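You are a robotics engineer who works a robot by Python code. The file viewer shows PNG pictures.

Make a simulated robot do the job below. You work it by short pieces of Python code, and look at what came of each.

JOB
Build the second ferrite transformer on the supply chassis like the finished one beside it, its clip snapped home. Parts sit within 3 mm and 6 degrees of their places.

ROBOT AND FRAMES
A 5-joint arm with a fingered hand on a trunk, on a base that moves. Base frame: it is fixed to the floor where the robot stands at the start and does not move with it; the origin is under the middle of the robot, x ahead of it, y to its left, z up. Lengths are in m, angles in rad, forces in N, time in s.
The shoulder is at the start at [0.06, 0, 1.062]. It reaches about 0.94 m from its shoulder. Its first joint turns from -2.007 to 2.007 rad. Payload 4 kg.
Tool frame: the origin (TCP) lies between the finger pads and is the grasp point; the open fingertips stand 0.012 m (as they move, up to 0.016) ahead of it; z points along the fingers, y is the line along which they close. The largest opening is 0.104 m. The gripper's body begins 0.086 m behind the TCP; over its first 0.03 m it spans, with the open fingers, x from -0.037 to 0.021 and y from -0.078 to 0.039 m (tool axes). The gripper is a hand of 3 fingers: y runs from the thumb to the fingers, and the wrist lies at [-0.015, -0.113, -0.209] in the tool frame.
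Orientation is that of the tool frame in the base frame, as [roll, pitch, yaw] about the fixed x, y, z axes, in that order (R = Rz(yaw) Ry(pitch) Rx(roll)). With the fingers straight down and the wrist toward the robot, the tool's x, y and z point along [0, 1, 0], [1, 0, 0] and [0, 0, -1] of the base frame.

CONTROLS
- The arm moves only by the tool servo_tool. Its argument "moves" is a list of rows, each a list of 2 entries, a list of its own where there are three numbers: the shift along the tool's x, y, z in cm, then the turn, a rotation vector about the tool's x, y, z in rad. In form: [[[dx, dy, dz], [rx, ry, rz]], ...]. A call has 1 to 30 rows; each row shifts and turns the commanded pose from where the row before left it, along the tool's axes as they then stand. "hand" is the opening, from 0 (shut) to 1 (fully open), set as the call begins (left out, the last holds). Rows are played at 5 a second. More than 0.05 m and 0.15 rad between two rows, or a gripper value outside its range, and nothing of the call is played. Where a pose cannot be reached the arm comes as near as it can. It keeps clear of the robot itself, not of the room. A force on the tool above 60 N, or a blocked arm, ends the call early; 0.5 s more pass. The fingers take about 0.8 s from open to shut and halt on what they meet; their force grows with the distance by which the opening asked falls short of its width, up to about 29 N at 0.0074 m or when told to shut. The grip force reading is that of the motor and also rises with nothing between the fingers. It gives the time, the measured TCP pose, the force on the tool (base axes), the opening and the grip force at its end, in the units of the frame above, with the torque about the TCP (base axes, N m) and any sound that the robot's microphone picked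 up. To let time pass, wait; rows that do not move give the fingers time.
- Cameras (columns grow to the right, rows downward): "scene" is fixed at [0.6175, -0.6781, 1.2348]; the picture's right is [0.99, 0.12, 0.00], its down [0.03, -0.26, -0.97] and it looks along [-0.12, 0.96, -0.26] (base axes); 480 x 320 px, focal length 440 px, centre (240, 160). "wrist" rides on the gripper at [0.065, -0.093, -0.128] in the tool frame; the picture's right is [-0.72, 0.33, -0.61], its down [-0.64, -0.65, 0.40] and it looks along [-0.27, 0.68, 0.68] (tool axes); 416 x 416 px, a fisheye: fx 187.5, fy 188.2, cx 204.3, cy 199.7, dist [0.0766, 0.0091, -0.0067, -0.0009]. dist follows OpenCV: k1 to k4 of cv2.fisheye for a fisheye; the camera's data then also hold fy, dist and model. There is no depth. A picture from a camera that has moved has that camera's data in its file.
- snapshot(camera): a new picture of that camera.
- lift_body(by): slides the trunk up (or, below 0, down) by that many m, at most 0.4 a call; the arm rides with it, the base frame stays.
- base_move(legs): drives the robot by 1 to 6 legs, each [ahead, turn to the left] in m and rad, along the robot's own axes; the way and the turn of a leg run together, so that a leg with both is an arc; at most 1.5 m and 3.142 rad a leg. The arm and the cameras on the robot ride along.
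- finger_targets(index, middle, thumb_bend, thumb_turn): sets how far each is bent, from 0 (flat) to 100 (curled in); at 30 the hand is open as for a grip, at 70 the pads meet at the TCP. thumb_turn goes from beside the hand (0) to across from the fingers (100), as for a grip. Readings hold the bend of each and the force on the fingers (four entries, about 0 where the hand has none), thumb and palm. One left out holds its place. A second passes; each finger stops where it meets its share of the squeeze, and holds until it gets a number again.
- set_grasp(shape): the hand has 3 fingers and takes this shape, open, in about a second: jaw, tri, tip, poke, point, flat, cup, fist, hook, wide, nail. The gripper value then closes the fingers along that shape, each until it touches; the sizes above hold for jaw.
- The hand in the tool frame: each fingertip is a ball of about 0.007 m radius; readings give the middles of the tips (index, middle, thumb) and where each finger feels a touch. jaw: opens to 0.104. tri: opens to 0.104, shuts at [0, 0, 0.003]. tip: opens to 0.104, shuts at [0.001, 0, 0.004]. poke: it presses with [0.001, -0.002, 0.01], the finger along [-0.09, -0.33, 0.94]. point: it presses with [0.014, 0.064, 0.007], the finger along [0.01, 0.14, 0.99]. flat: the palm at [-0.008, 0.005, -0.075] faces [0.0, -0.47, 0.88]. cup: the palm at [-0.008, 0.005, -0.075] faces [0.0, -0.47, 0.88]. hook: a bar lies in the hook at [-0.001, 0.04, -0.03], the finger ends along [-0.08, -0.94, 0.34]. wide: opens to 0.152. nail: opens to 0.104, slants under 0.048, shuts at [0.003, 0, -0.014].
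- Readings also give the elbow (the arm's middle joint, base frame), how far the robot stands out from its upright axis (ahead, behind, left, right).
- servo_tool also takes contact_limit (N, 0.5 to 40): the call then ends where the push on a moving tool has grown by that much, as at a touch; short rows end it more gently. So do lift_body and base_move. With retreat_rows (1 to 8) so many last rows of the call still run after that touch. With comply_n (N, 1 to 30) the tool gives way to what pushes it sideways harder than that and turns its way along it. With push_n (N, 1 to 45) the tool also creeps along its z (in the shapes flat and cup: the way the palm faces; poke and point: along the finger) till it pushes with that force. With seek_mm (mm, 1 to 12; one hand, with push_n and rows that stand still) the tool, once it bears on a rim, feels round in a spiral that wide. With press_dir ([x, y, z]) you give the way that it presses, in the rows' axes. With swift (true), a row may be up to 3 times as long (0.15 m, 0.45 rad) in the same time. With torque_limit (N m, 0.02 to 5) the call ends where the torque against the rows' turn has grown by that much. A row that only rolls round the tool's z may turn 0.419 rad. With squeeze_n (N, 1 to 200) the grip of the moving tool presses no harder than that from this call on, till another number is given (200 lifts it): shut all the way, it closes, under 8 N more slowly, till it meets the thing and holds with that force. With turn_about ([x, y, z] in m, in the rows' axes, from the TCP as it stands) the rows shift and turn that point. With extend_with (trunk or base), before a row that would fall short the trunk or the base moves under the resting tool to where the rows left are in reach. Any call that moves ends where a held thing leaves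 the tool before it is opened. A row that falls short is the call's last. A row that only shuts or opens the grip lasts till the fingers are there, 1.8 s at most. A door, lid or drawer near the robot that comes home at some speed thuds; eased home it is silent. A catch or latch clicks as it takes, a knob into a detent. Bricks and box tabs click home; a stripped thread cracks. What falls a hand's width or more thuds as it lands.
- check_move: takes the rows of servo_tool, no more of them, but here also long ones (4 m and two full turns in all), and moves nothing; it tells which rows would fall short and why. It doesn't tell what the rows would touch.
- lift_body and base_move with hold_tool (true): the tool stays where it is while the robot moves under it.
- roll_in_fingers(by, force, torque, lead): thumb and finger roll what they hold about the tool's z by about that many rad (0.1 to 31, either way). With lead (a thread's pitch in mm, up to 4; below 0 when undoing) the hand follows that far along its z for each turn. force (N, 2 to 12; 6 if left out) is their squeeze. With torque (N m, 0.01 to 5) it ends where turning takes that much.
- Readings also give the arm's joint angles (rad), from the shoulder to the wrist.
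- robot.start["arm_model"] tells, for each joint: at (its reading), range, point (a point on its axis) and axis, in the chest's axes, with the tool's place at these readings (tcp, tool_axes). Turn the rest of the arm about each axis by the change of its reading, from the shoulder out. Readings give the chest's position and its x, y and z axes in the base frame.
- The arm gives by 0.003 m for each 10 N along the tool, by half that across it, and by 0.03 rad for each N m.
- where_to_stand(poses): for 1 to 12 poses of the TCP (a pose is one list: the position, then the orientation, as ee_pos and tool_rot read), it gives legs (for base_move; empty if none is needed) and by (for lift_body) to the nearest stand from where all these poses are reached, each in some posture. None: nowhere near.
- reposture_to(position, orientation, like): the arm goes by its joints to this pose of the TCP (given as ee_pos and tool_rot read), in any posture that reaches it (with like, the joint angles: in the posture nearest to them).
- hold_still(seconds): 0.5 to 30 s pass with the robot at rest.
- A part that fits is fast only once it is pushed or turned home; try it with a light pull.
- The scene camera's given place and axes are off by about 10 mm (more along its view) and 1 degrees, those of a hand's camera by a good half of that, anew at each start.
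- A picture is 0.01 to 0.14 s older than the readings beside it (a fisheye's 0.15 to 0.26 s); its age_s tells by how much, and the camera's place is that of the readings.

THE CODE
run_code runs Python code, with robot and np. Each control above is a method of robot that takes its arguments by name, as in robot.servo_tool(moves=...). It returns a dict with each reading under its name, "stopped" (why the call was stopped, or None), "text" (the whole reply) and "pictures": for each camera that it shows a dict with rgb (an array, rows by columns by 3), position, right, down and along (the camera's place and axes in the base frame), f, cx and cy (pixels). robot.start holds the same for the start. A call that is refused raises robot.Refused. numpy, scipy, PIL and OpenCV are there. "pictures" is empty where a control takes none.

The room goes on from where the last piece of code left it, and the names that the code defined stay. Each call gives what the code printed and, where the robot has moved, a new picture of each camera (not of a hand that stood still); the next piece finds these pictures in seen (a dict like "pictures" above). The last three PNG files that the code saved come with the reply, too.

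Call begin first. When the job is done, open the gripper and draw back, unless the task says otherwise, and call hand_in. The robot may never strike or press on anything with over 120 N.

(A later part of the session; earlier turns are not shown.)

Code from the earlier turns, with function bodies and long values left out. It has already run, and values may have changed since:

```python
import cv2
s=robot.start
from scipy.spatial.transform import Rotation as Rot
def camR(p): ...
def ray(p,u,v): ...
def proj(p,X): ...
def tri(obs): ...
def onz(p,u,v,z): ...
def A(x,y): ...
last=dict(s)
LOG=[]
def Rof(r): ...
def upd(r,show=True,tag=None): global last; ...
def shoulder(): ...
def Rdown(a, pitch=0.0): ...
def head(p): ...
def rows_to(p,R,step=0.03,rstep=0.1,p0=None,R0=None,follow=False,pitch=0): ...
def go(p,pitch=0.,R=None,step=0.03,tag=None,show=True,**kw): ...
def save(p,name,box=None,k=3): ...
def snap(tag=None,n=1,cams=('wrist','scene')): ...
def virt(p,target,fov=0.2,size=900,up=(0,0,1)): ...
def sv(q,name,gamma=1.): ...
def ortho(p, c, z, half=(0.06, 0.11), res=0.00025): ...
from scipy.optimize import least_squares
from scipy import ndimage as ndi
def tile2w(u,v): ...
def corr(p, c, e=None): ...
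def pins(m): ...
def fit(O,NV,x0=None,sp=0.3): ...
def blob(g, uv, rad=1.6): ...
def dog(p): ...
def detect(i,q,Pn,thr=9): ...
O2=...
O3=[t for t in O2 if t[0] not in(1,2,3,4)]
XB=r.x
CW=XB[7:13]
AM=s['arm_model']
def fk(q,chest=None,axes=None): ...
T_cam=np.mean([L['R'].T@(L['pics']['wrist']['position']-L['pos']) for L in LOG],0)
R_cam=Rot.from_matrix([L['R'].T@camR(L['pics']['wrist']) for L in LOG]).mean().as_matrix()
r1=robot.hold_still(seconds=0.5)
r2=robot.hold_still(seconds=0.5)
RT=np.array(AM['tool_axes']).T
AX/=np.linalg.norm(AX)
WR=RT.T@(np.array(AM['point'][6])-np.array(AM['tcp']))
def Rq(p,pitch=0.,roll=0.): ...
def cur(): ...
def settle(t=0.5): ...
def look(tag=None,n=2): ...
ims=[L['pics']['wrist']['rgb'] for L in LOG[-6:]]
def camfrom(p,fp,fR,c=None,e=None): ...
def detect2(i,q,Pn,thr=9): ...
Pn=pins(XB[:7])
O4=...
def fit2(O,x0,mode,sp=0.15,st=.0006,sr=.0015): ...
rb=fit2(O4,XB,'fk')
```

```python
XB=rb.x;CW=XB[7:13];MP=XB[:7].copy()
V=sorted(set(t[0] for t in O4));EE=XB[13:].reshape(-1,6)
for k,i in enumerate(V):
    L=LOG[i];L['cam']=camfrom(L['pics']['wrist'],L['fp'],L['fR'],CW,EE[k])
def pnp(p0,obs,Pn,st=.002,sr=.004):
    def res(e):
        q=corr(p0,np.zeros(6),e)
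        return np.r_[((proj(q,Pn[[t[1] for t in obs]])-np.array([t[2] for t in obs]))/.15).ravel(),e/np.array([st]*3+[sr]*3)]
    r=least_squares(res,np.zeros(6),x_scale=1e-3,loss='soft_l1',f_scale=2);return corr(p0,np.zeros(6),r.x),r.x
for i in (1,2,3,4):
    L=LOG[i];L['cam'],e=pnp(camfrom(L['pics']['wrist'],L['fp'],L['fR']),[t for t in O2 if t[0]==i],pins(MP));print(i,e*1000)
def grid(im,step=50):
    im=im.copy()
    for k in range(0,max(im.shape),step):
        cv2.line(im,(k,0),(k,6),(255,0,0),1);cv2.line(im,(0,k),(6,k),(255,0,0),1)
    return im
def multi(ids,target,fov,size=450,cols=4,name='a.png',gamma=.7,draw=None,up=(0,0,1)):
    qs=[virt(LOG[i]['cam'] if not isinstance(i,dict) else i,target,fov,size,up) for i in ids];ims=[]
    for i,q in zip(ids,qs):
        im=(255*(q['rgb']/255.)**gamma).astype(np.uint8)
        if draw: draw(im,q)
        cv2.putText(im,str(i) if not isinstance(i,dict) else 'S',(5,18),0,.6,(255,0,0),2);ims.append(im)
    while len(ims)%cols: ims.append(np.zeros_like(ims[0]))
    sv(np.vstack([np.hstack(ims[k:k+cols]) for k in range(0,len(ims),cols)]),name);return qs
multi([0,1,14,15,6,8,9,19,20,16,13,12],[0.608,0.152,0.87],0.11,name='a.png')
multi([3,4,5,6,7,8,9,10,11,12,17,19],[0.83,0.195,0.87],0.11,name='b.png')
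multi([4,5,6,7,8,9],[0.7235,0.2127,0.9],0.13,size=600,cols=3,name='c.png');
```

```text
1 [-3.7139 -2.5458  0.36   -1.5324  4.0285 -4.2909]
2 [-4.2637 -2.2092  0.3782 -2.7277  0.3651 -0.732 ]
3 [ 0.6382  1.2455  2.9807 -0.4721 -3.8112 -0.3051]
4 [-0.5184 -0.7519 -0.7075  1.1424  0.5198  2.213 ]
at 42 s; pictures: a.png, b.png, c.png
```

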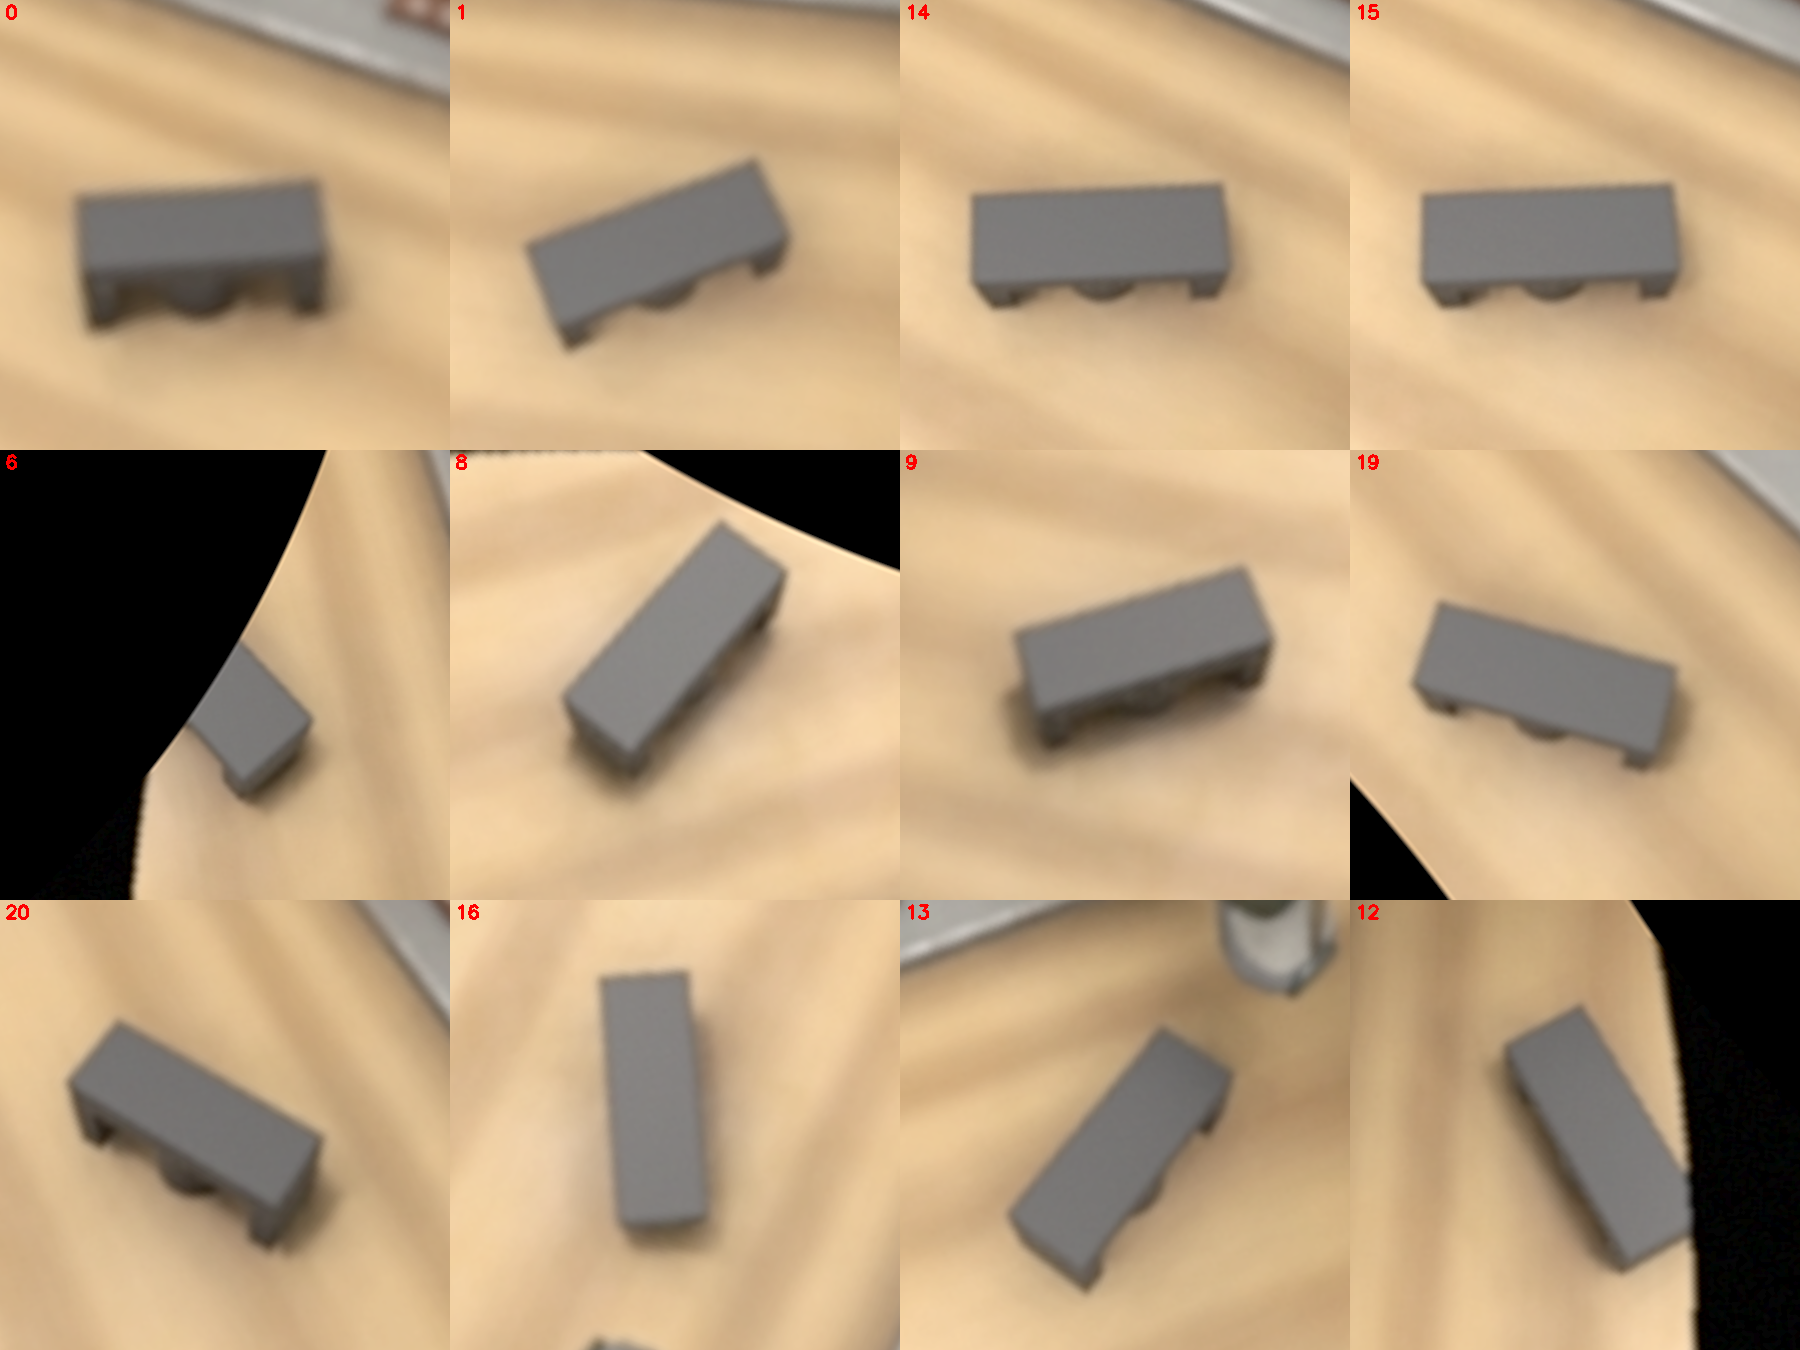

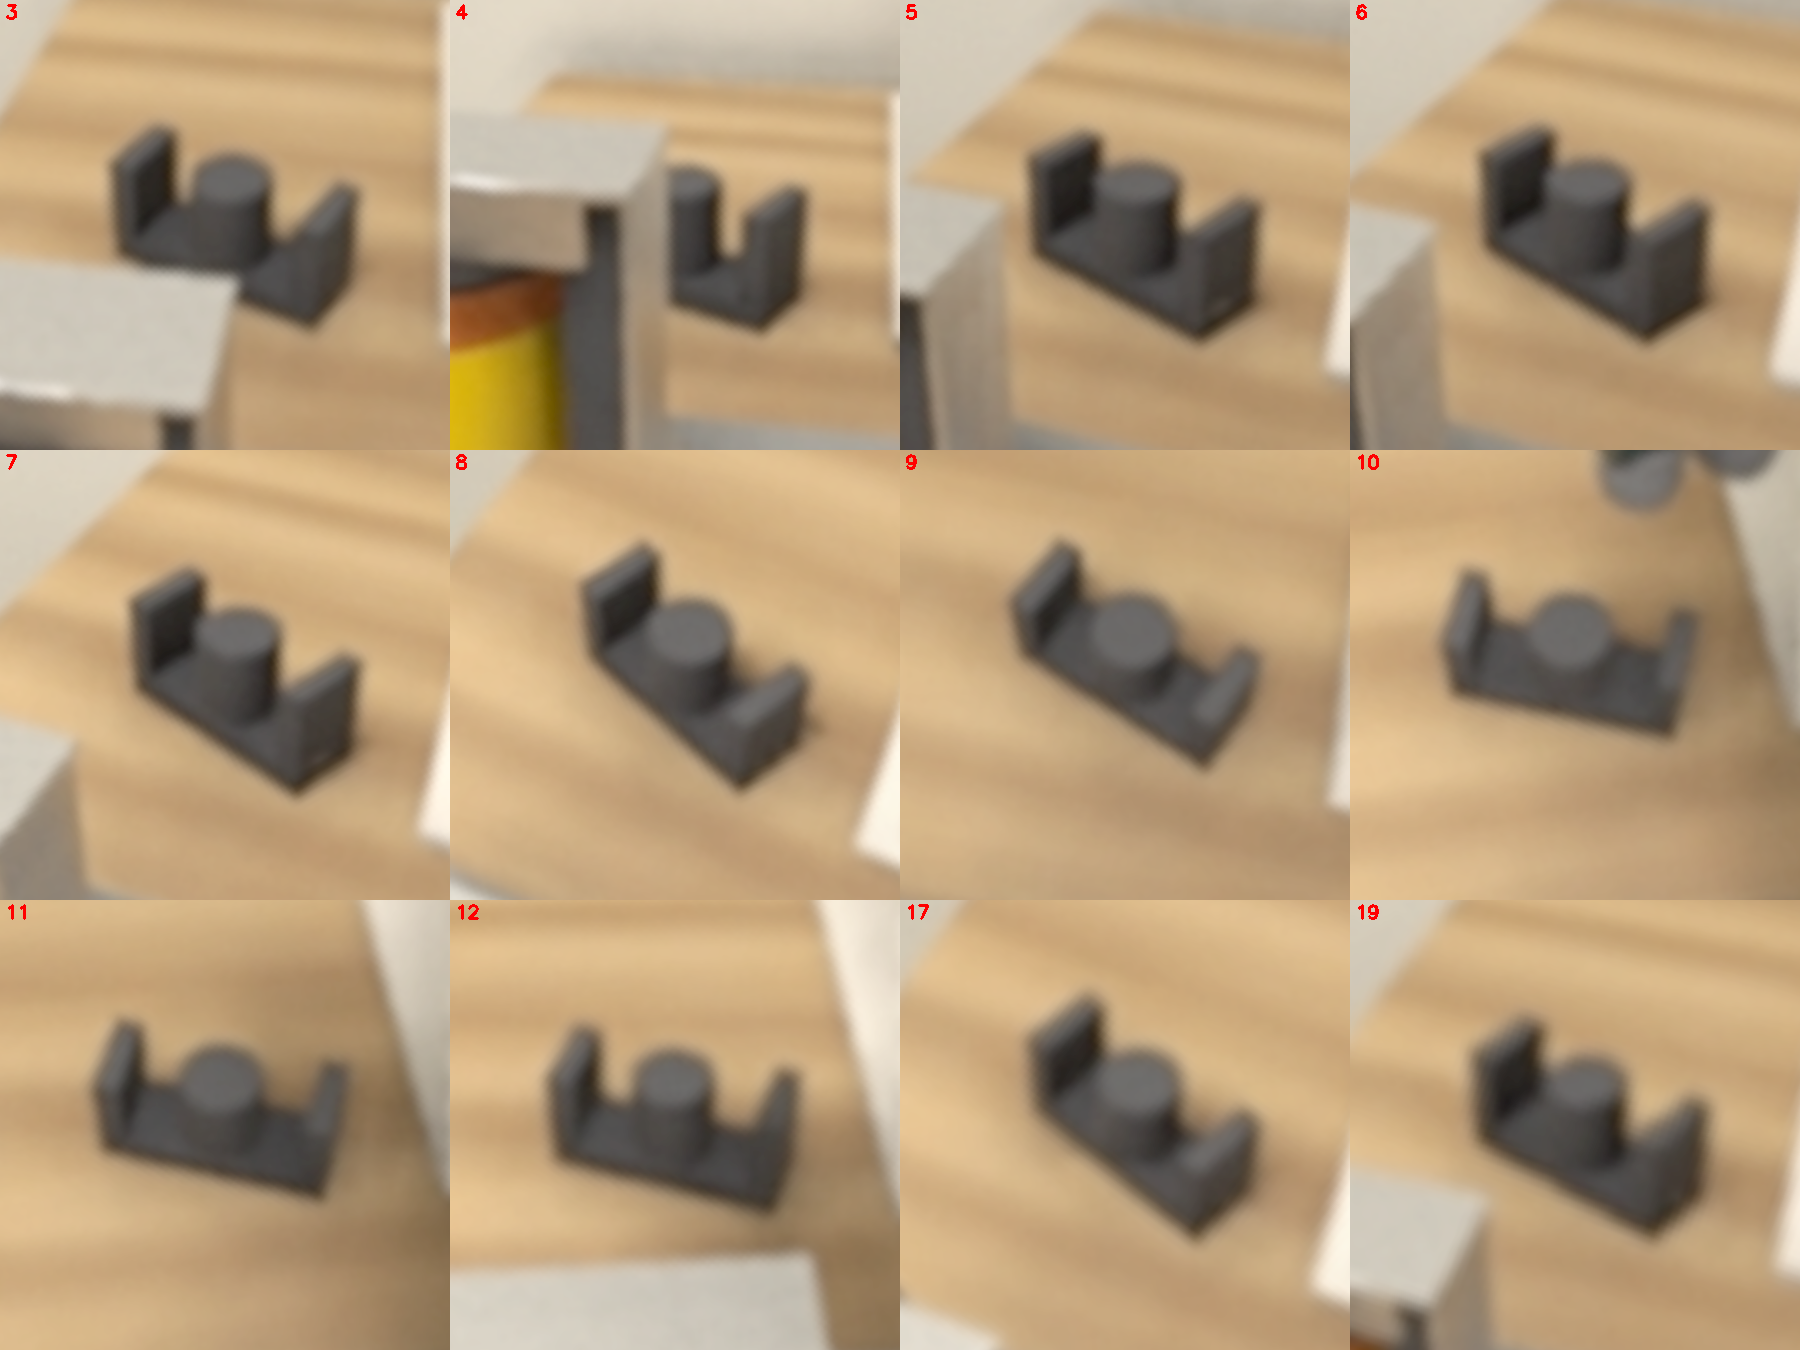

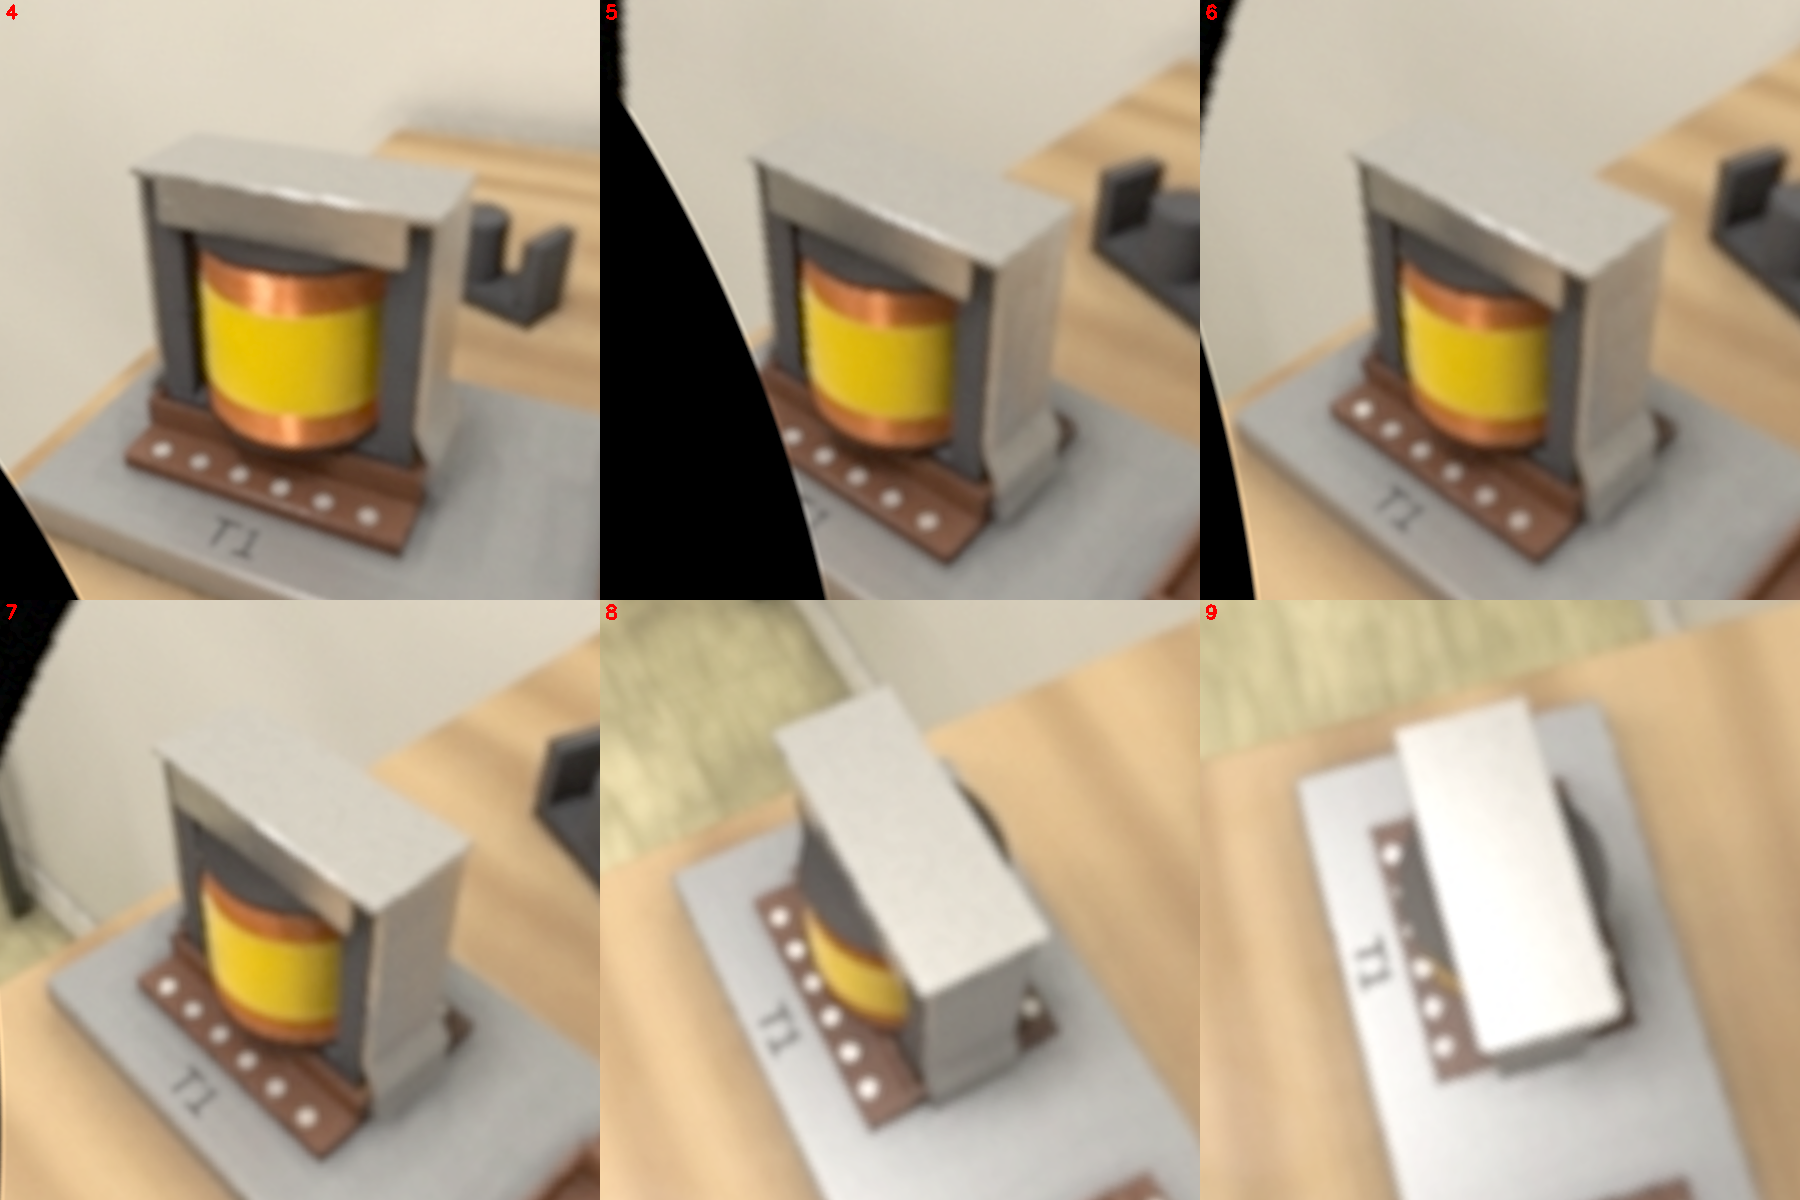

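```python
def seg(a,b,st=0.002,trim=0.0012):
    a=np.array(a,float);b=np.array(b,float);return ('s',a,b)
def sample(model,cam_o,counts=None):
    # model: (edges, solids) in object frame; cam_o camera position in object frame
    P=[];Tn=[];cn=[];k=0
    for e in model[0]:
        if e[0]=='s': segs=[(e[1],e[2])]
        elif e[0]=='sil':
            c,r,z0,z1=e[1:];d=cam_o[:2]-c;D=np.linalg.norm(d);a0=np.arctan2(d[1],d[0]);b=np.arccos(min(r/D,1))
            segs=[(np.r_[c+r*np.array([np.cos(a),np.sin(a)]),z0],np.r_[c+r*np.array([np.cos(a),np.sin(a)]),z1]) for a in(a0+b,a0-b)]
        else:
            c,r=e[1:];n=counts[k] if counts else max(8,int(2*np.pi*r/0.002));k+=1;cn.append(n)
            a=np.arange(n)*2*np.pi/n;P.append(c+r*np.stack([np.cos(a),np.sin(a),0*a],1));Tn.append(np.stack([-np.sin(a),np.cos(a),0*a],1));continue
        for a,b in segs:
            Ln=np.linalg.norm(b-a);n=counts[k] if counts else max(1,int((Ln-0.002)/0.002));k+=1;cn.append(n)
            t=(np.arange(n)+1)/(n+1);P.append(a+t[:,None]*(b-a));Tn.append(np.tile((b-a)/Ln,(n,1)))
    return np.vstack(P),np.vstack(Tn),cn
def hidden(solids,o,P,eps=0.00015):
    d=P-o;hid=np.zeros(len(P),bool)
    for so in solids:
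        with np.errstate(all='ignore'):
            if so[0]=='b':
                lo=np.minimum(so[1],so[2])+eps;hi=np.maximum(so[1],so[2])-eps
                t1=(lo-o)/d;t2=(hi-o)/d;tn=np.minimum(t1,t2).max(1);tf=np.maximum(t1,t2).min(1)
            else:
                c,r,z0,z1=so[1:];r=r-eps;z0,z1=min(z0,z1)+eps,max(z0,z1)-eps;oc=o[:2]-c
                A_=(d[:,:2]**2).sum(1);B=d[:,:2]@oc;C=oc@oc-r*r;D=B*B-A_*C
                s1=(-B-np.sqrt(D))/A_;s2=(-B+np.sqrt(D))/A_;t1=(z0-o[2])/d[:,2];t2=(z1-o[2])/d[:,2]
                tn=np.maximum(s1,np.minimum(t1,t2));tf=np.minimum(s2,np.maximum(t1,t2))
            hid|=(tn<tf)&(tn<1)&(tf>0)
    return hid
def boxedges(lo,hi):
    E=[]
    for ax in range(3):
        o=[a for a in range(3) if a!=ax]
        for u in(lo,hi):
            for v in(lo,hi):
                a=np.zeros(3);a[o[0]]=u[o[0]];a[o[1]]=v[o[1]];b=a.copy();a[ax]=lo[ax];b[ax]=hi[ax];E.append(('s',a,b))
    return E
def prism(prof,x0,x1):
    E=[]
    for i,(y,z) in enumerate(prof):
        y2,z2=prof[(i+1)%len(prof)]
        E+=[seg([x0,y,z],[x0,y2,z2]),seg([x1,y,z],[x1,y2,z2]),seg([x0,y,z],[x1,y,z])]
    return E
def ecore(D,up=True):
    l,t,H,w,b,r=D['L']/2,D['T']/2,D['H'],D['w'],D['b'],D['r']
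    Z=(lambda z:z) if up else (lambda z:H-z)
    prof=[(-l,0),(l,0),(l,H),(l-w,H),(l-w,b),(-l+w,b),(-l+w,H),(-l,H)]
    E=prism([(y,Z(z)) for y,z in prof],-t,t)+[('c',np.array([0,0,Z(H)]),r),('sil',np.zeros(2),r,Z(b),Z(H))]
    So=[('b',np.array([-t,-l,Z(0)]),np.array([t,l,Z(b)])),('b',np.array([-t,-l,Z(0)]),np.array([t,-l+w,Z(H)])),('b',np.array([-t,l-w,Z(0)]),np.array([t,l,Z(H)])),('c',np.zeros(2),r,Z(0),Z(H))]
    return E,So
def poseof(D,n):
    return np.array([D[n+'x'],D[n+'y'],D.get(n+'z',D['zt'])]),Rot.from_euler('xyz',[D.get(n+'rx',0),D.get(n+'ry',0),D.get(n+'a',0)]).as_matrix()
HANDPOLY=np.array([[155,322],[160,295],[180,275],[215,255],[230,210],[208,195],[210,178],[235,160],[275,135],[416,150],[416,350],[330,260],[255,295],[215,320],[170,328]],np.int32)
def okmask(q):
    if 'mask' in q: return q['mask']
    h,w=q['rgb'].shape[:2];m=np.ones((h,w),np.uint8)
    if q.get('model')=='fisheye':
        m[:]=0;cv2.circle(m,(204,200),222,1,-1);cv2.fillPoly(m,[HANDPOLY],0)
    m[:4]=0;m[-4:]=0;m[:,:4]=0;m[:,-4:]=0
    return m
def world_pts(build,D,q,counts=None):
    # build(D)-> list of (model,pos,R)
    objs=build(D);o=np.array(q['position']);PP=[];TT=[];cc=[]
    for j,(m,p,R) in enumerate(objs):
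        P,T,cn=sample(m,R.T@(o-p),counts[j] if counts else None);PP.append(P@R.T+p);TT.append(T@R.T);cc.append(cn)
    return np.vstack(PP),np.vstack(TT),cc,objs
def vis(objs,q,P):
    o=np.array(q['position']);h=np.zeros(len(P),bool)
    for m,p,R in objs: h|=hidden(m[1],R.T@(o-p),(P-p)@R)
    return ~h
def measure(build,D,q,rng,thr=6):
    P,T,cc,objs=world_pts(build,D,q);uv=proj(q,P);t=proj(q,P+T*1e-4)-uv;t/=np.linalg.norm(t,axis=1)[:,None]+1e-12;n=np.stack([-t[:,1],t[:,0]],1)
    m=okmask(q);ii=np.round(uv).astype(int);ok=vis(objs,q,P)&(ii[:,0]>=0)&(ii[:,1]>=0)&(ii[:,0]<m.shape[1])&(ii[:,1]<m.shape[0])
    ok[ok]&=m[ii[ok,1],ii[ok,0]]>0
    idx=np.where(ok)[0]
    if len(idx)==0: return None
    ss=np.arange(-rng-1,rng+1.01,0.25);S=uv[idx,None,:]+ss[None,:,None]*n[idx,None,:]
    if 'spl' not in q: q['spl']=[ndi.spline_filter(ndi.gaussian_filter(q['rgb'][...,c].astype(float),0.5)) for c in range(3)]
    pr=np.stack([ndi.map_coordinates(q['spl'][c],[S[...,1],S[...,0]],order=3,prefilter=False) for c in range(3)],-1)
    g=np.linalg.norm(pr[:,4:]-pr[:,:-4],axis=2)/1.73;s2=ss[2:-2]
    k=g.argmax(1);good=(k>0)&(k<len(s2)-1)&(g.max(1)>thr);k=np.clip(k,1,len(s2)-2);ar=np.arange(len(k))
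    a,b,c=g[ar,k-1],g[ar,k],g[ar,k+1];off=s2[k]+0.25*0.5*(a-c)/np.minimum(a-2*b+c,-1e-9)
    tgt=uv[idx]+off[:,None]*n[idx]
    # drop points whose found edge is nearer to another visible parallel model edge
    dd=tgt[:,None,:]-uv[idx][None];dn=np.abs((dd*n[idx][None]).sum(2));dt=np.abs((dd*t[idx][None]).sum(2));par=np.abs(n[idx]@n[idx].T)>0.9
    own=np.abs(((uv[idx][:,None]-uv[idx][None])*n[idx][None]).sum(2))
    other=par&(dt<1.5)&(own>0.7)&(dn<np.abs(off)[:,None])
    good&=~other.any(1)
    return dict(idx=idx[good],tgt=tgt[good],n=n[idx][good],w=np.minimum(b[good]/30,1.),cc=cc)
def efit(build,D,free,cams,rngs=(4,3,2,1.5,1.5),prior=None,thr=6,verbose=True):
    D=dict(D);D0=dict(D)
    for rng in rngs:
        M=[(q,measure(build,D,q,rng,thr)) for q in cams];M=[(q,m) for q,m in M if m is not None and len(m['idx'])]
        def res(x):
            d=dict(D);d.update(zip(free,x));out=[]
            for q,m in M:
                P=world_pts(build,d,q,m['cc'])[0][m['idx']]
                out.append(((proj(q,P)-m['tgt'])*m['n']).sum(1)*m['w']/0.3)
            out.append(np.array([(d[k]-D0[k])/(prior or {}).get(k,0.02 if not k.endswith(('a','rx','ry')) else 0.5) for k in free]))
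            return np.concatenate(out)
        r=least_squares(res,[D[k] for k in free],x_scale=1e-3,loss='cauchy',f_scale=1.5,max_nfev=12);D.update(zip(free,map(float,r.x)))
    if verbose:
        sd=np.sqrt(np.diag(np.linalg.pinv(r.jac.T@r.jac)))
        print('n',len(r.fun),'med px %.2f'%(np.median(np.abs(r.fun))*.3),' '.join('%s=%.4f(%.1f)'%(k,D[k],e*1e3) for k,e in zip(free,sd)))
    return D
def drawer(build,D,col=(0,255,0)):
    def f(im,q):
        P,T,cc,objs=world_pts(build,D,q);v=vis(objs,q,P)
        for a,b in zip(proj(q,P[v]-T[v]*.0005),proj(q,P[v]+T[v]*.0005)): cv2.line(im,tuple(np.round(a*16).astype(int).tolist()),tuple(np.round(b*16).astype(int).tolist()),col,1,cv2.LINE_AA,4)
    return f
G=dict(L=0.060,T=0.0215,H=0.031,w=0.006,b=0.008,r=0.010,zt=0.845,Ux=0.606,Uy=0.150,Ua=0.48,Bx=0.83,By=0.195,Ba=-0.35)
bU=lambda D:[(ecore(D,False),*poseof(D,'U'))]
bB=lambda D:[(ecore(D,True),*poseof(D,'B'))]
C=lambda ids:[LOG[i]['cam'] for i in ids]
qs=[virt(LOG[i]['cam'],[0.608,0.152,0.87],0.11,450) for i in (0,14,9,20,16)]
print('U corner',tri([(qs[0],78,197),(qs[1],72,195),(qs[2],374,190),(qs[3],120,120)]),tri([(qs[0],318,180),(qs[1],324,183),(qs[2],140,262),(qs[3],322,237)]))
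qs=[virt(LOG[i]['cam'],[0.83,0.195,0.87],0.11,450) for i in (5,7,9,10,11)]
print('B post',tri([(qs[0],238,186),(qs[1],237,184),(qs[2],233,184),(qs[3],220,181),(qs[4],221,180)]),'corner',tri([(qs[0],298,344),(qs[1],297,346),(qs[2],307,319),(qs[3],322,288),(qs[4],322,298)]),tri([(qs[0],137,252),(qs[1],140,238),(qs[2],124,203),(qs[3],105,240),(qs[4],104,246)]))
```

```text
U corner (array([0.5965, 0.186 , 0.8785]), [0.001, 0.0005, 0.0004, 0.0006]) (array([0.6245, 0.1345, 0.8782]), [0.0004, 0.0008, 0.0006, 0.0001])
B post (array([0.8382, 0.1946, 0.8767]), [0.0002, 0.0004, 0.0003, 0.0002, 0.0003]) corner (array([0.8182, 0.1714, 0.8481]), [0.0005, 0.0002, 0.0003, 0.0002, 0.0005]) (array([0.8419, 0.2248, 0.8483]), [0.0005, 0.0003, 0.0006, 0.0001, 0.0008])
at 42 s; pictures: none, as the robot has not moved
```

```python
G.update(zt=0.848,H=0.030,L=0.059,T=0.021,Ua=0.498,Ux=0.6105-0.0092,Uy=0.1602-0.005,Bx=0.8382+0.001,By=0.1946,Ba=-0.418,b=0.007,w=0.005,r=0.0095)
G=efit(bU,G,['Ux','Uy','Ua','L','T','H','zt','w'],C([0,14,15,8,9,10,13,16,18,19,20,21]))
GB=efit(bB,G,['Bx','By','Ba','L','T','H','zt','w','r','b'],C([5,6,7,8,9,10,11,12,16,17,18,19,21]))
multi([0,14,8,9,19,20,16,13],[0.603,0.155,0.865],0.10,name='a.png',draw=drawer(bU,G))
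multi([5,7,8,9,10,11,12,17],[0.838,0.195,0.865],0.10,name='b.png',draw=drawer(bB,GB));
```

```text
n 1590 med px 0.15 Ux=0.6011(0.0) Uy=0.1552(0.0) Ua=0.4945(0.9) L=0.0593(0.0) T=0.0219(0.0) H=0.0317(0.2) zt=0.8478(0.2) w=0.0061(0.1)
n 2150 med px 0.11 Bx=0.8388(0.1) By=0.1945(0.0) Ba=-0.3974(1.6) L=0.0594(0.1) T=0.0209(0.1) H=0.0295(0.1) zt=0.8484(0.1) w=0.0067(0.1) r=0.0104(0.0) b=0.0083(0.2)
at 42 s; pictures: a.png, b.png
```

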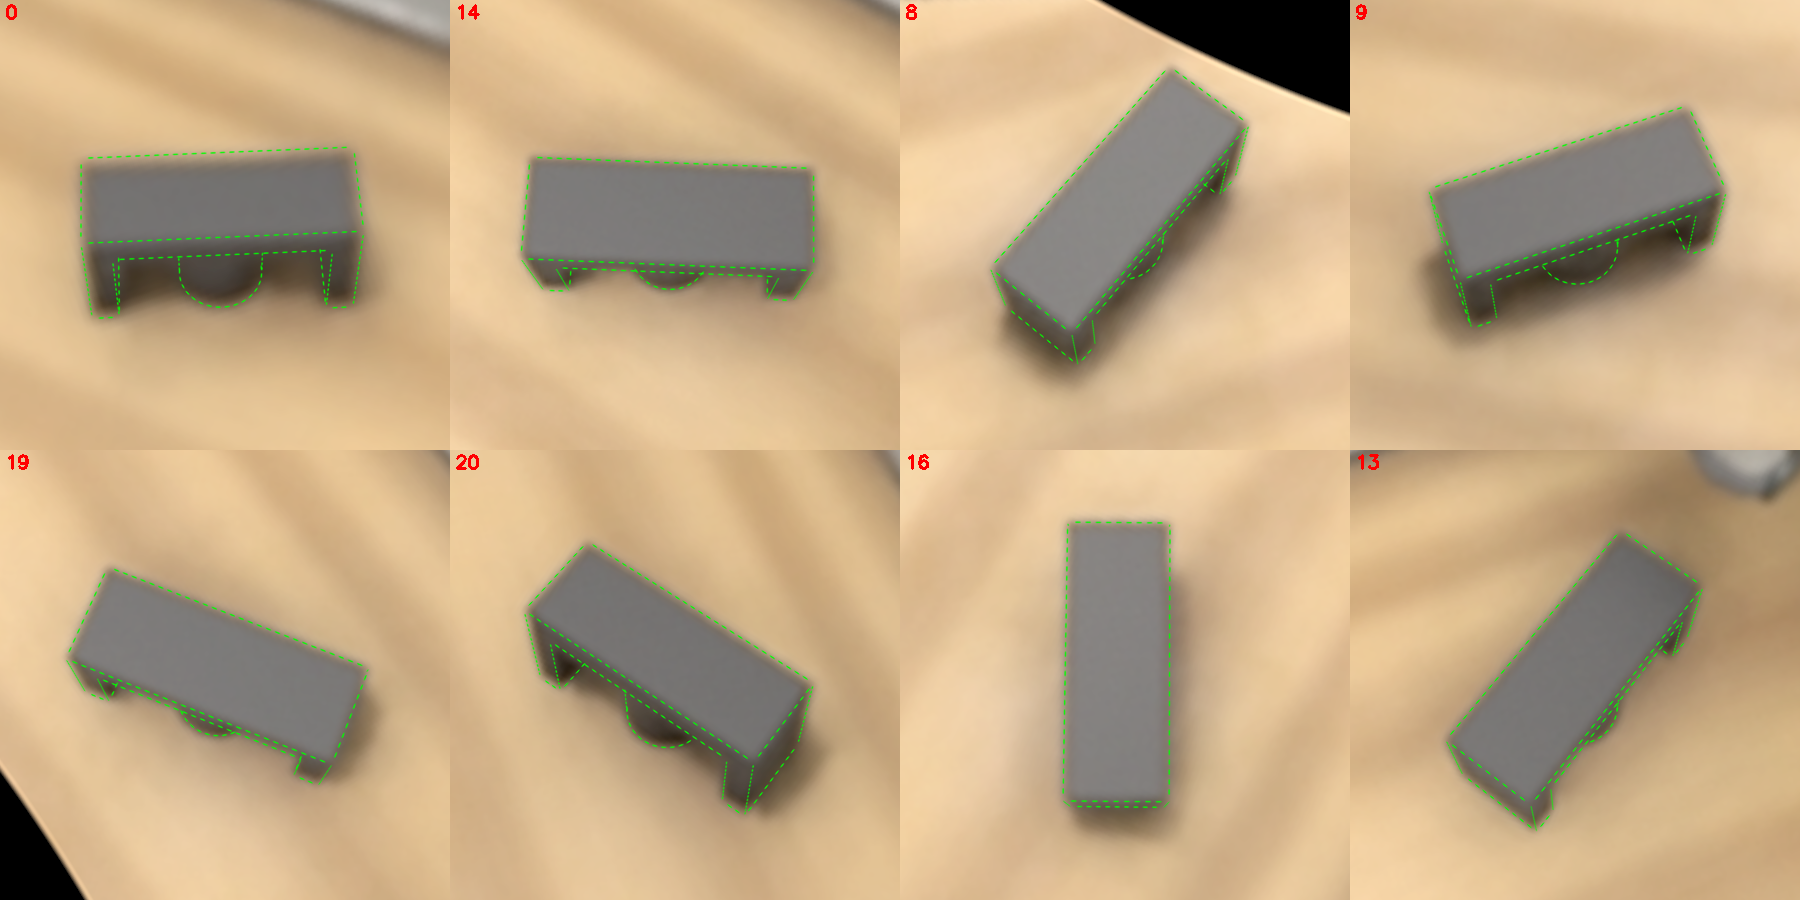

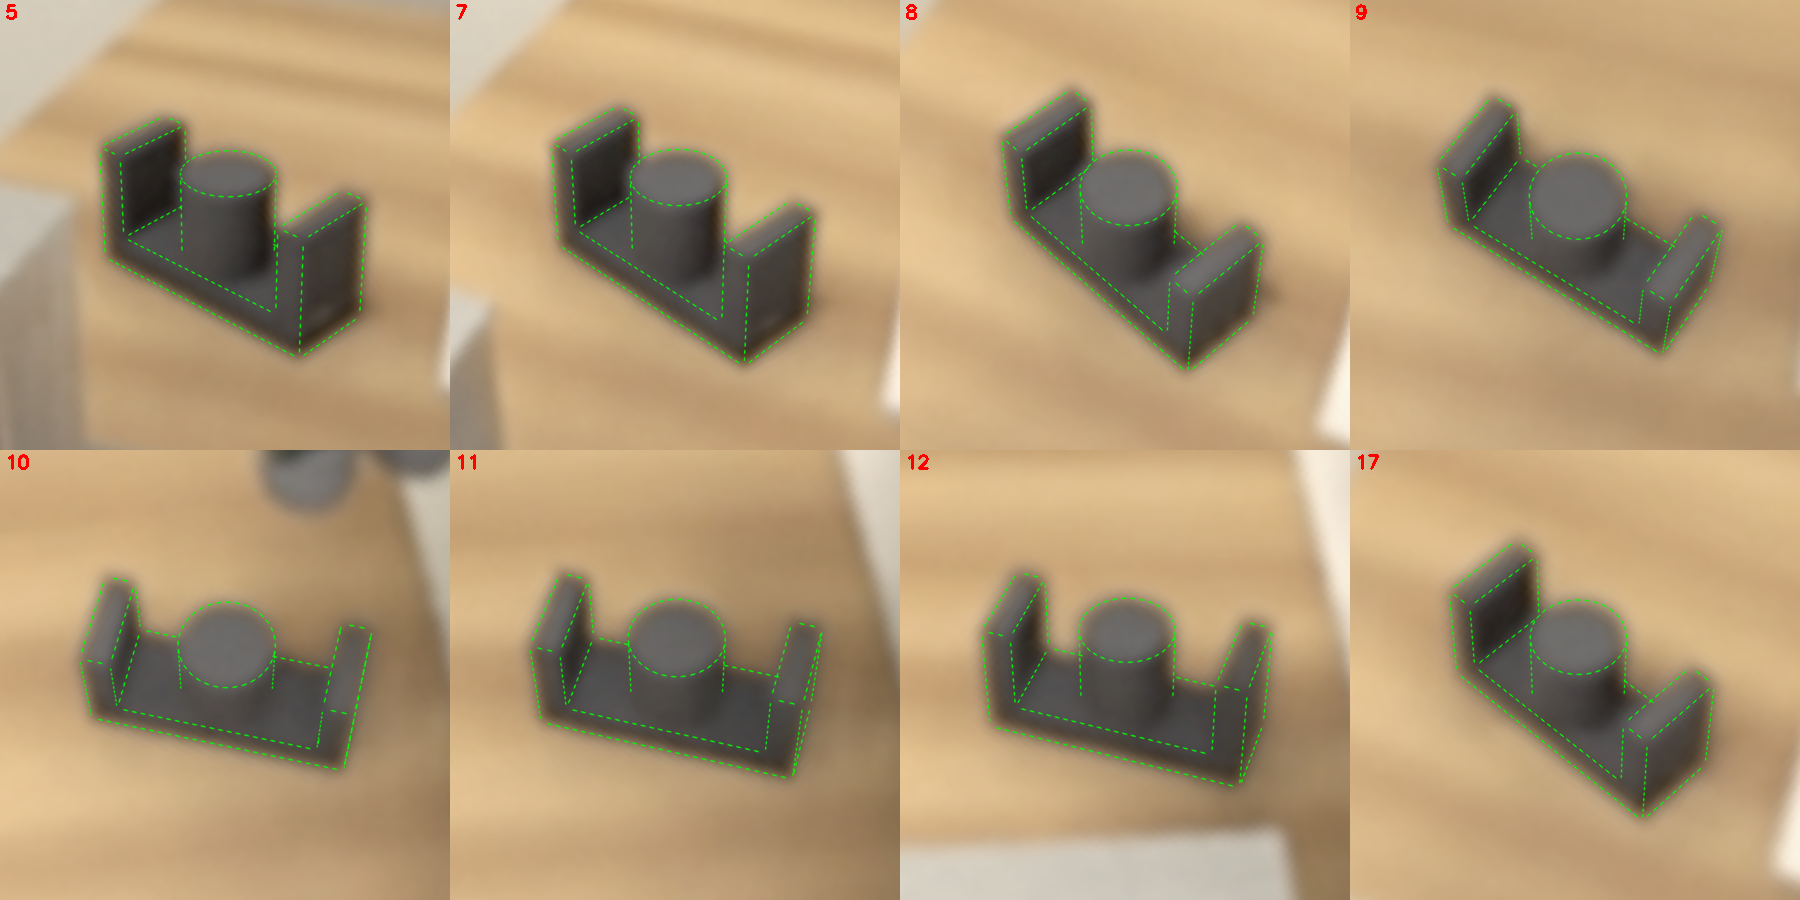

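```python
def look(tag=None,n=2):
    settle();P=snap(tag,n)
    L=LOG[-1];L['fp'],L['fR']=cur();L['cam']=camfrom(P['wrist'],L['fp'],L['fR']);return len(LOG)-1
def go(p,pitch=0.,roll=0.,R=None,step=0.03,tag=None,show=True,**kw):
    if R is None: R=Rq(p,pitch,roll)
    p0,R0=cur()
    rows=rows_to(p,R,step,p0=p0,R0=R0)
    r=upd(robot.servo_tool(moves=rows,**kw),False)
    if show: st()
    return r
def st():
    p,R=cur();r=last
    print('fk',p,'ee',np.array(r['ee_pos']),'yaw %.2f'%np.degrees(np.arctan2(R[1,1],R[0,1])),'z',R[:2,2],'F',r['force'],'open',r['opening'],'g',r['grasp_force'],'stop',r['stopped'])
ids=[]
for p,pt,ro in [([0.62,-0.06,1.0],0,0),([0.60,-0.10,0.97],0,0),([0.55,-0.10,0.97],0.0,0),([0.53,-0.08,0.99],0.35,0),([0.56,-0.12,1.0],-0.1,-0.6),([0.56,-0.02,1.0],0.0,0.6),([0.56,0.03,1.0],0.0,0.0)]:
    go(p,pt,ro);ids.append(look())
multi(ids+[0],[0.545,-0.02,0.885],0.2,name='a.png');
```

```text
fk [ 0.6231 -0.0581  0.9984] ee [ 0.6234 -0.0572  0.9994] yaw -7.48 z [-0.004   0.0018] F [0.4, -1.2, -0.4] open 0.1039 g 0.0 stop None
snap # 22
fk [ 0.5986 -0.1001  0.9674] ee [ 0.5993 -0.1008  0.9687] yaw -12.09 z [-0.0041  0.0009] F [0.1, 0.1, -0.6] open 0.1039 g 0.0 stop None
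snap # 23
fk [ 0.5489 -0.1015  0.9693] ee [ 0.5485 -0.101   0.9712] yaw -13.18 z [-0.0011 -0.0028] F [-0.1, -0.1, -0.7] open 0.1039 g 0.2 stop None
snap # 24
fk [ 0.5302 -0.0785  0.9898] ee [ 0.5298 -0.0779  0.9908] yaw -11.73 z [ 0.3371 -0.0616] F [-0.1, -1.0, -0.1] open 0.1039 g 0.0 stop None
snap # 25
fk [ 0.53   -0.0774  0.9895] ee [ 0.5298 -0.0778  0.9907] yaw -11.61 z [ 0.3354 -0.0607] F [-0.1, 0.1, -0.3] open 0.1039 g 0.1 stop None
snap # 26
fk [ 0.5372 -0.0671  0.9918] ee [ 0.5367 -0.0669  0.992 ] yaw -16.67 z [0.2854 0.0298] F [-0.2, -0.3, 0.5] open 0.1039 g 0.0 stop None
snap # 27
fk [0.5592 0.0288 0.9995] ee [0.5583 0.0287 1.0021] yaw 1.60 z [-0.0052 -0.    ] F [1.0, -0.1, -1.0] open 0.1039 g 0.1 stop None
snap # 28
at 54 s; pictures: scene, wrist, a.png
```

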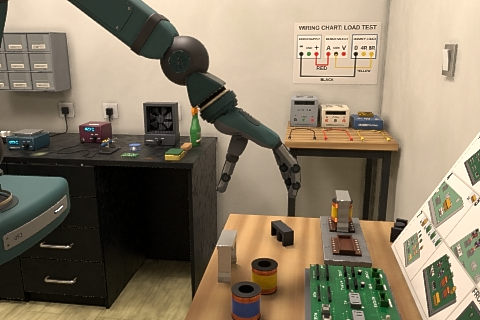

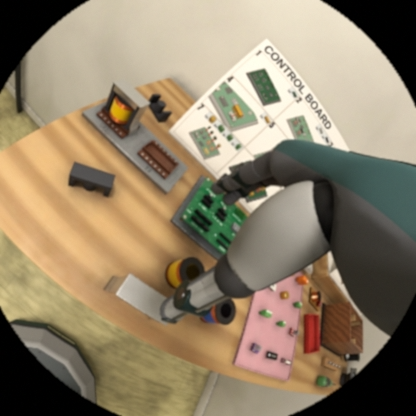

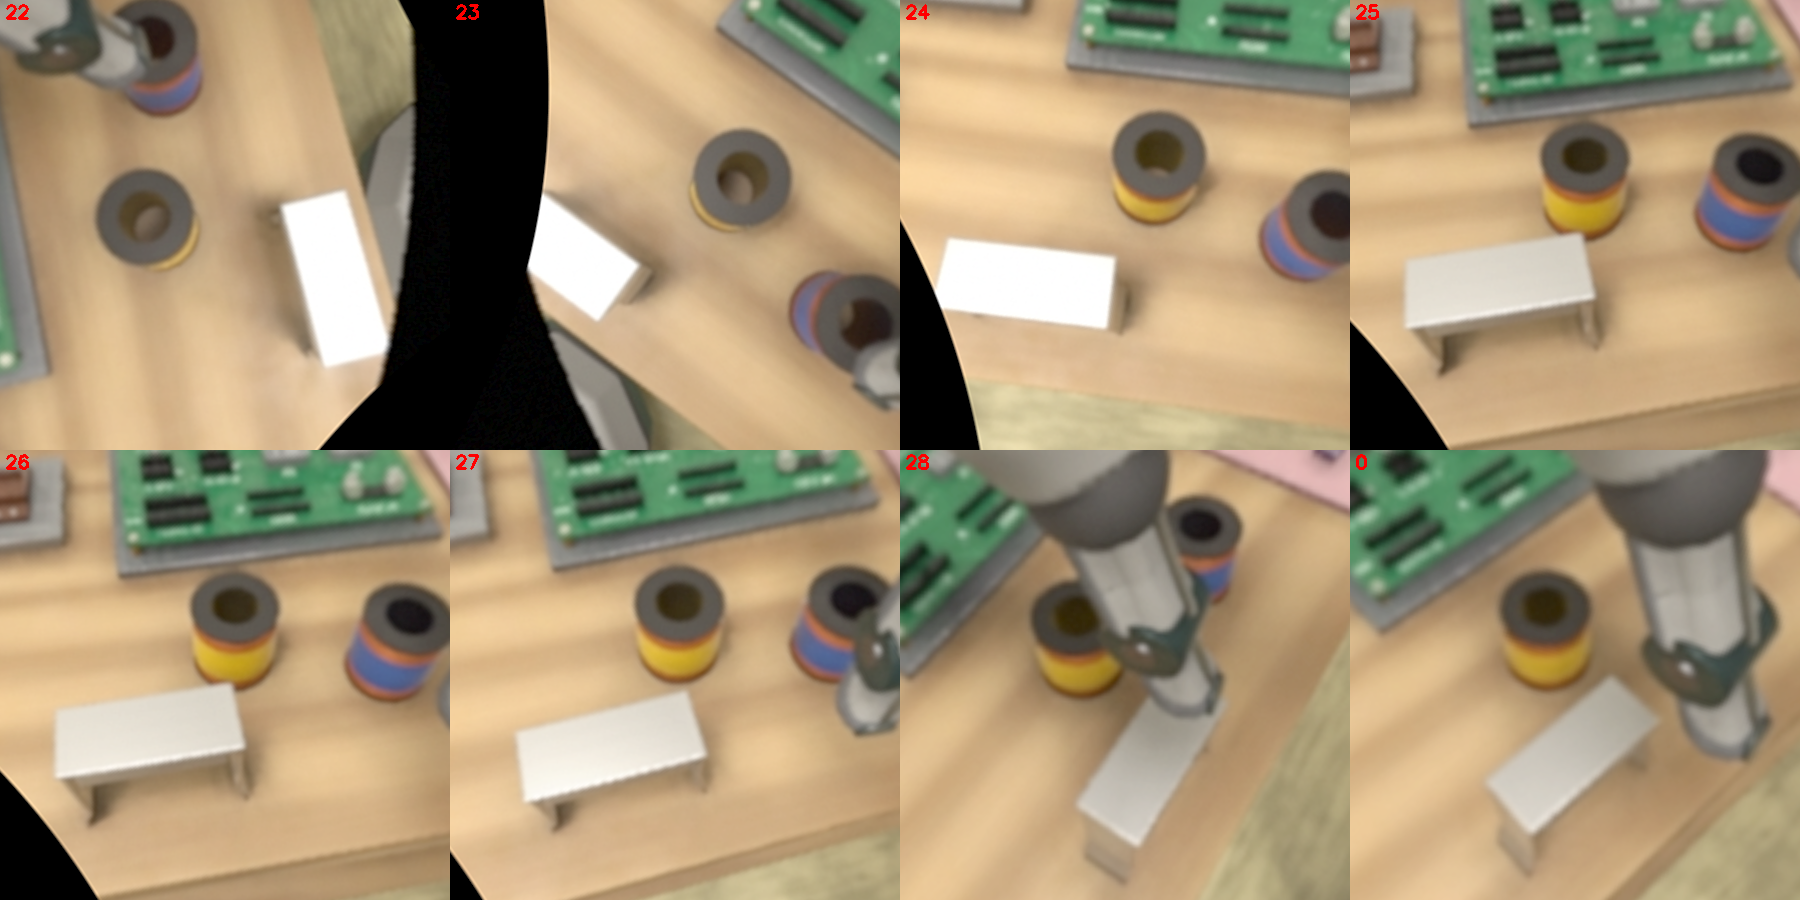

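```python
def pr():
    q=last['joint angles'];return 2.4958-(q[1]+q[3]+q[5]),q[6]
def path_rows(p,pitch,roll,step=0.03,start=None):
    p0,R0=cur();pt0,ro0=pr()
    if start is not None: p0,R0,pt0,ro0=start
    p=np.array(p,float)
    n=int(max(1,np.ceil(np.linalg.norm(p-p0)/step),np.ceil((abs(pitch-pt0)+abs(roll-ro0)+abs(head(p)-head(p0)))/0.11)))
    rows=[];pc=p0;Rc=R0
    for i in range(1,n+1):
        f=i/n;pn=p0+(p-p0)*f;Rn=Rq(pn,pt0+(pitch-pt0)*f,ro0+(roll-ro0)*f)
        rows.append([(Rc.T@(pn-pc)*100).tolist(),Rot.from_matrix(Rc.T@Rn).as_rotvec().tolist()]);pc=pn;Rc=Rn
    return rows
KNOWN=('time','ee_pos','tool_rot','force','moment','opening','grasp_force','shape','bend','finger forces','fingertips','joint angles','elbow','joints allow','trunk travel','robot x','stands out','chest')
def extra(r):
    for l in r['text'].split('\n'):
        if not l.startswith(KNOWN): print('  >>',l)
def go(p,pitch=0.,roll=0.,step=0.03,show=True,**kw):
    r=upd(robot.servo_tool(moves=path_rows(p,pitch,roll,step),**kw),False);extra(r)
    if show: st()
    return r
def bobbin(D):
    R_,ri,h=D['Rb'],D['ri'],D['hb']
    return [('c',np.array([0,0,h]),R_),('c',np.array([0,0,h]),ri),('c',np.array([0,0,0.]),R_),('sil',np.zeros(2),R_-0.0007,0.002,h-0.002)],[('c',np.zeros(2),R_-0.0002,0,h)]
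bY=lambda D:[(bobbin(D),*poseof(D,'Y'))]
qs=[virt(LOG[i]['cam'],[0.545,-0.02,0.885],0.2,450) for i in (22,23,24,25,0)]
X,e=tri([(qs[0],146,216),(qs[1],292,179),(qs[2],259,153),(qs[3],234,156),(qs[4],195,159)]);print(X,e)
c1=tri([(qs[0],282,206),(qs[1],191,265),(qs[2],216,258),(qs[3],232,233),(qs[4],263,226)]);print(c1)
c2=tri([(qs[0],345,191),(qs[1],148,319),(qs[2],208,327),(qs[3],245,297),(qs[4],309,269)]);print(c2)
c3=tri([(qs[0],327,366),(qs[2],48,240),(qs[3],56,262),(qs[4],137,332)]);print(c3)
G.update(L=0.0598,T=0.0217,H=0.031,w=0.0068,b=0.0085,r=0.0105,zt=0.848,Bx=GB['Bx'],By=GB['By'],Ba=GB['Ba'],Yx=X[0],Yy=X[1],hb=X[2]-0.848,Rb=0.021,ri=0.0115)
GY=efit(bY,G,['Yx','Yy','hb','Rb','ri','zt'],C([22,23,24,25,27,0,14,16,17,18,21]))
multi([22,23,24,25,27,0,14,16],[GY['Yx'],GY['Yy'],0.87],0.08,name='a.png',draw=drawer(bY,GY))
multi([2,3,4,5,6,7,8,9],[0.7224,0.1088,0.87],0.09,name='b.png');
```

```text
[ 0.5777 -0.0317  0.8909] [0.0006, 0.001, 0.0008, 0.001, 0.0006]
(array([ 0.5229, -0.019 ,  0.9135]), [0.0014, 0.001, 0.0002, 0.0003, 0.0008])
(array([ 0.4973, -0.0184,  0.9134]), [0.0013, 0.0005, 0.0008, 0.0004, 0.0009])
(array([0.5225, 0.0448, 0.914 ]), [0.0003, 0.0008, 0.0006, 0.0004])
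n 1366 med px 0.16 Yx=0.5779(0.0) Yy=-0.0316(0.0) hb=0.0431(0.2) Rb=0.0213(0.0) ri=0.0109(0.1) zt=0.8488(0.1)
at 54 s; pictures: a.png, b.png
```

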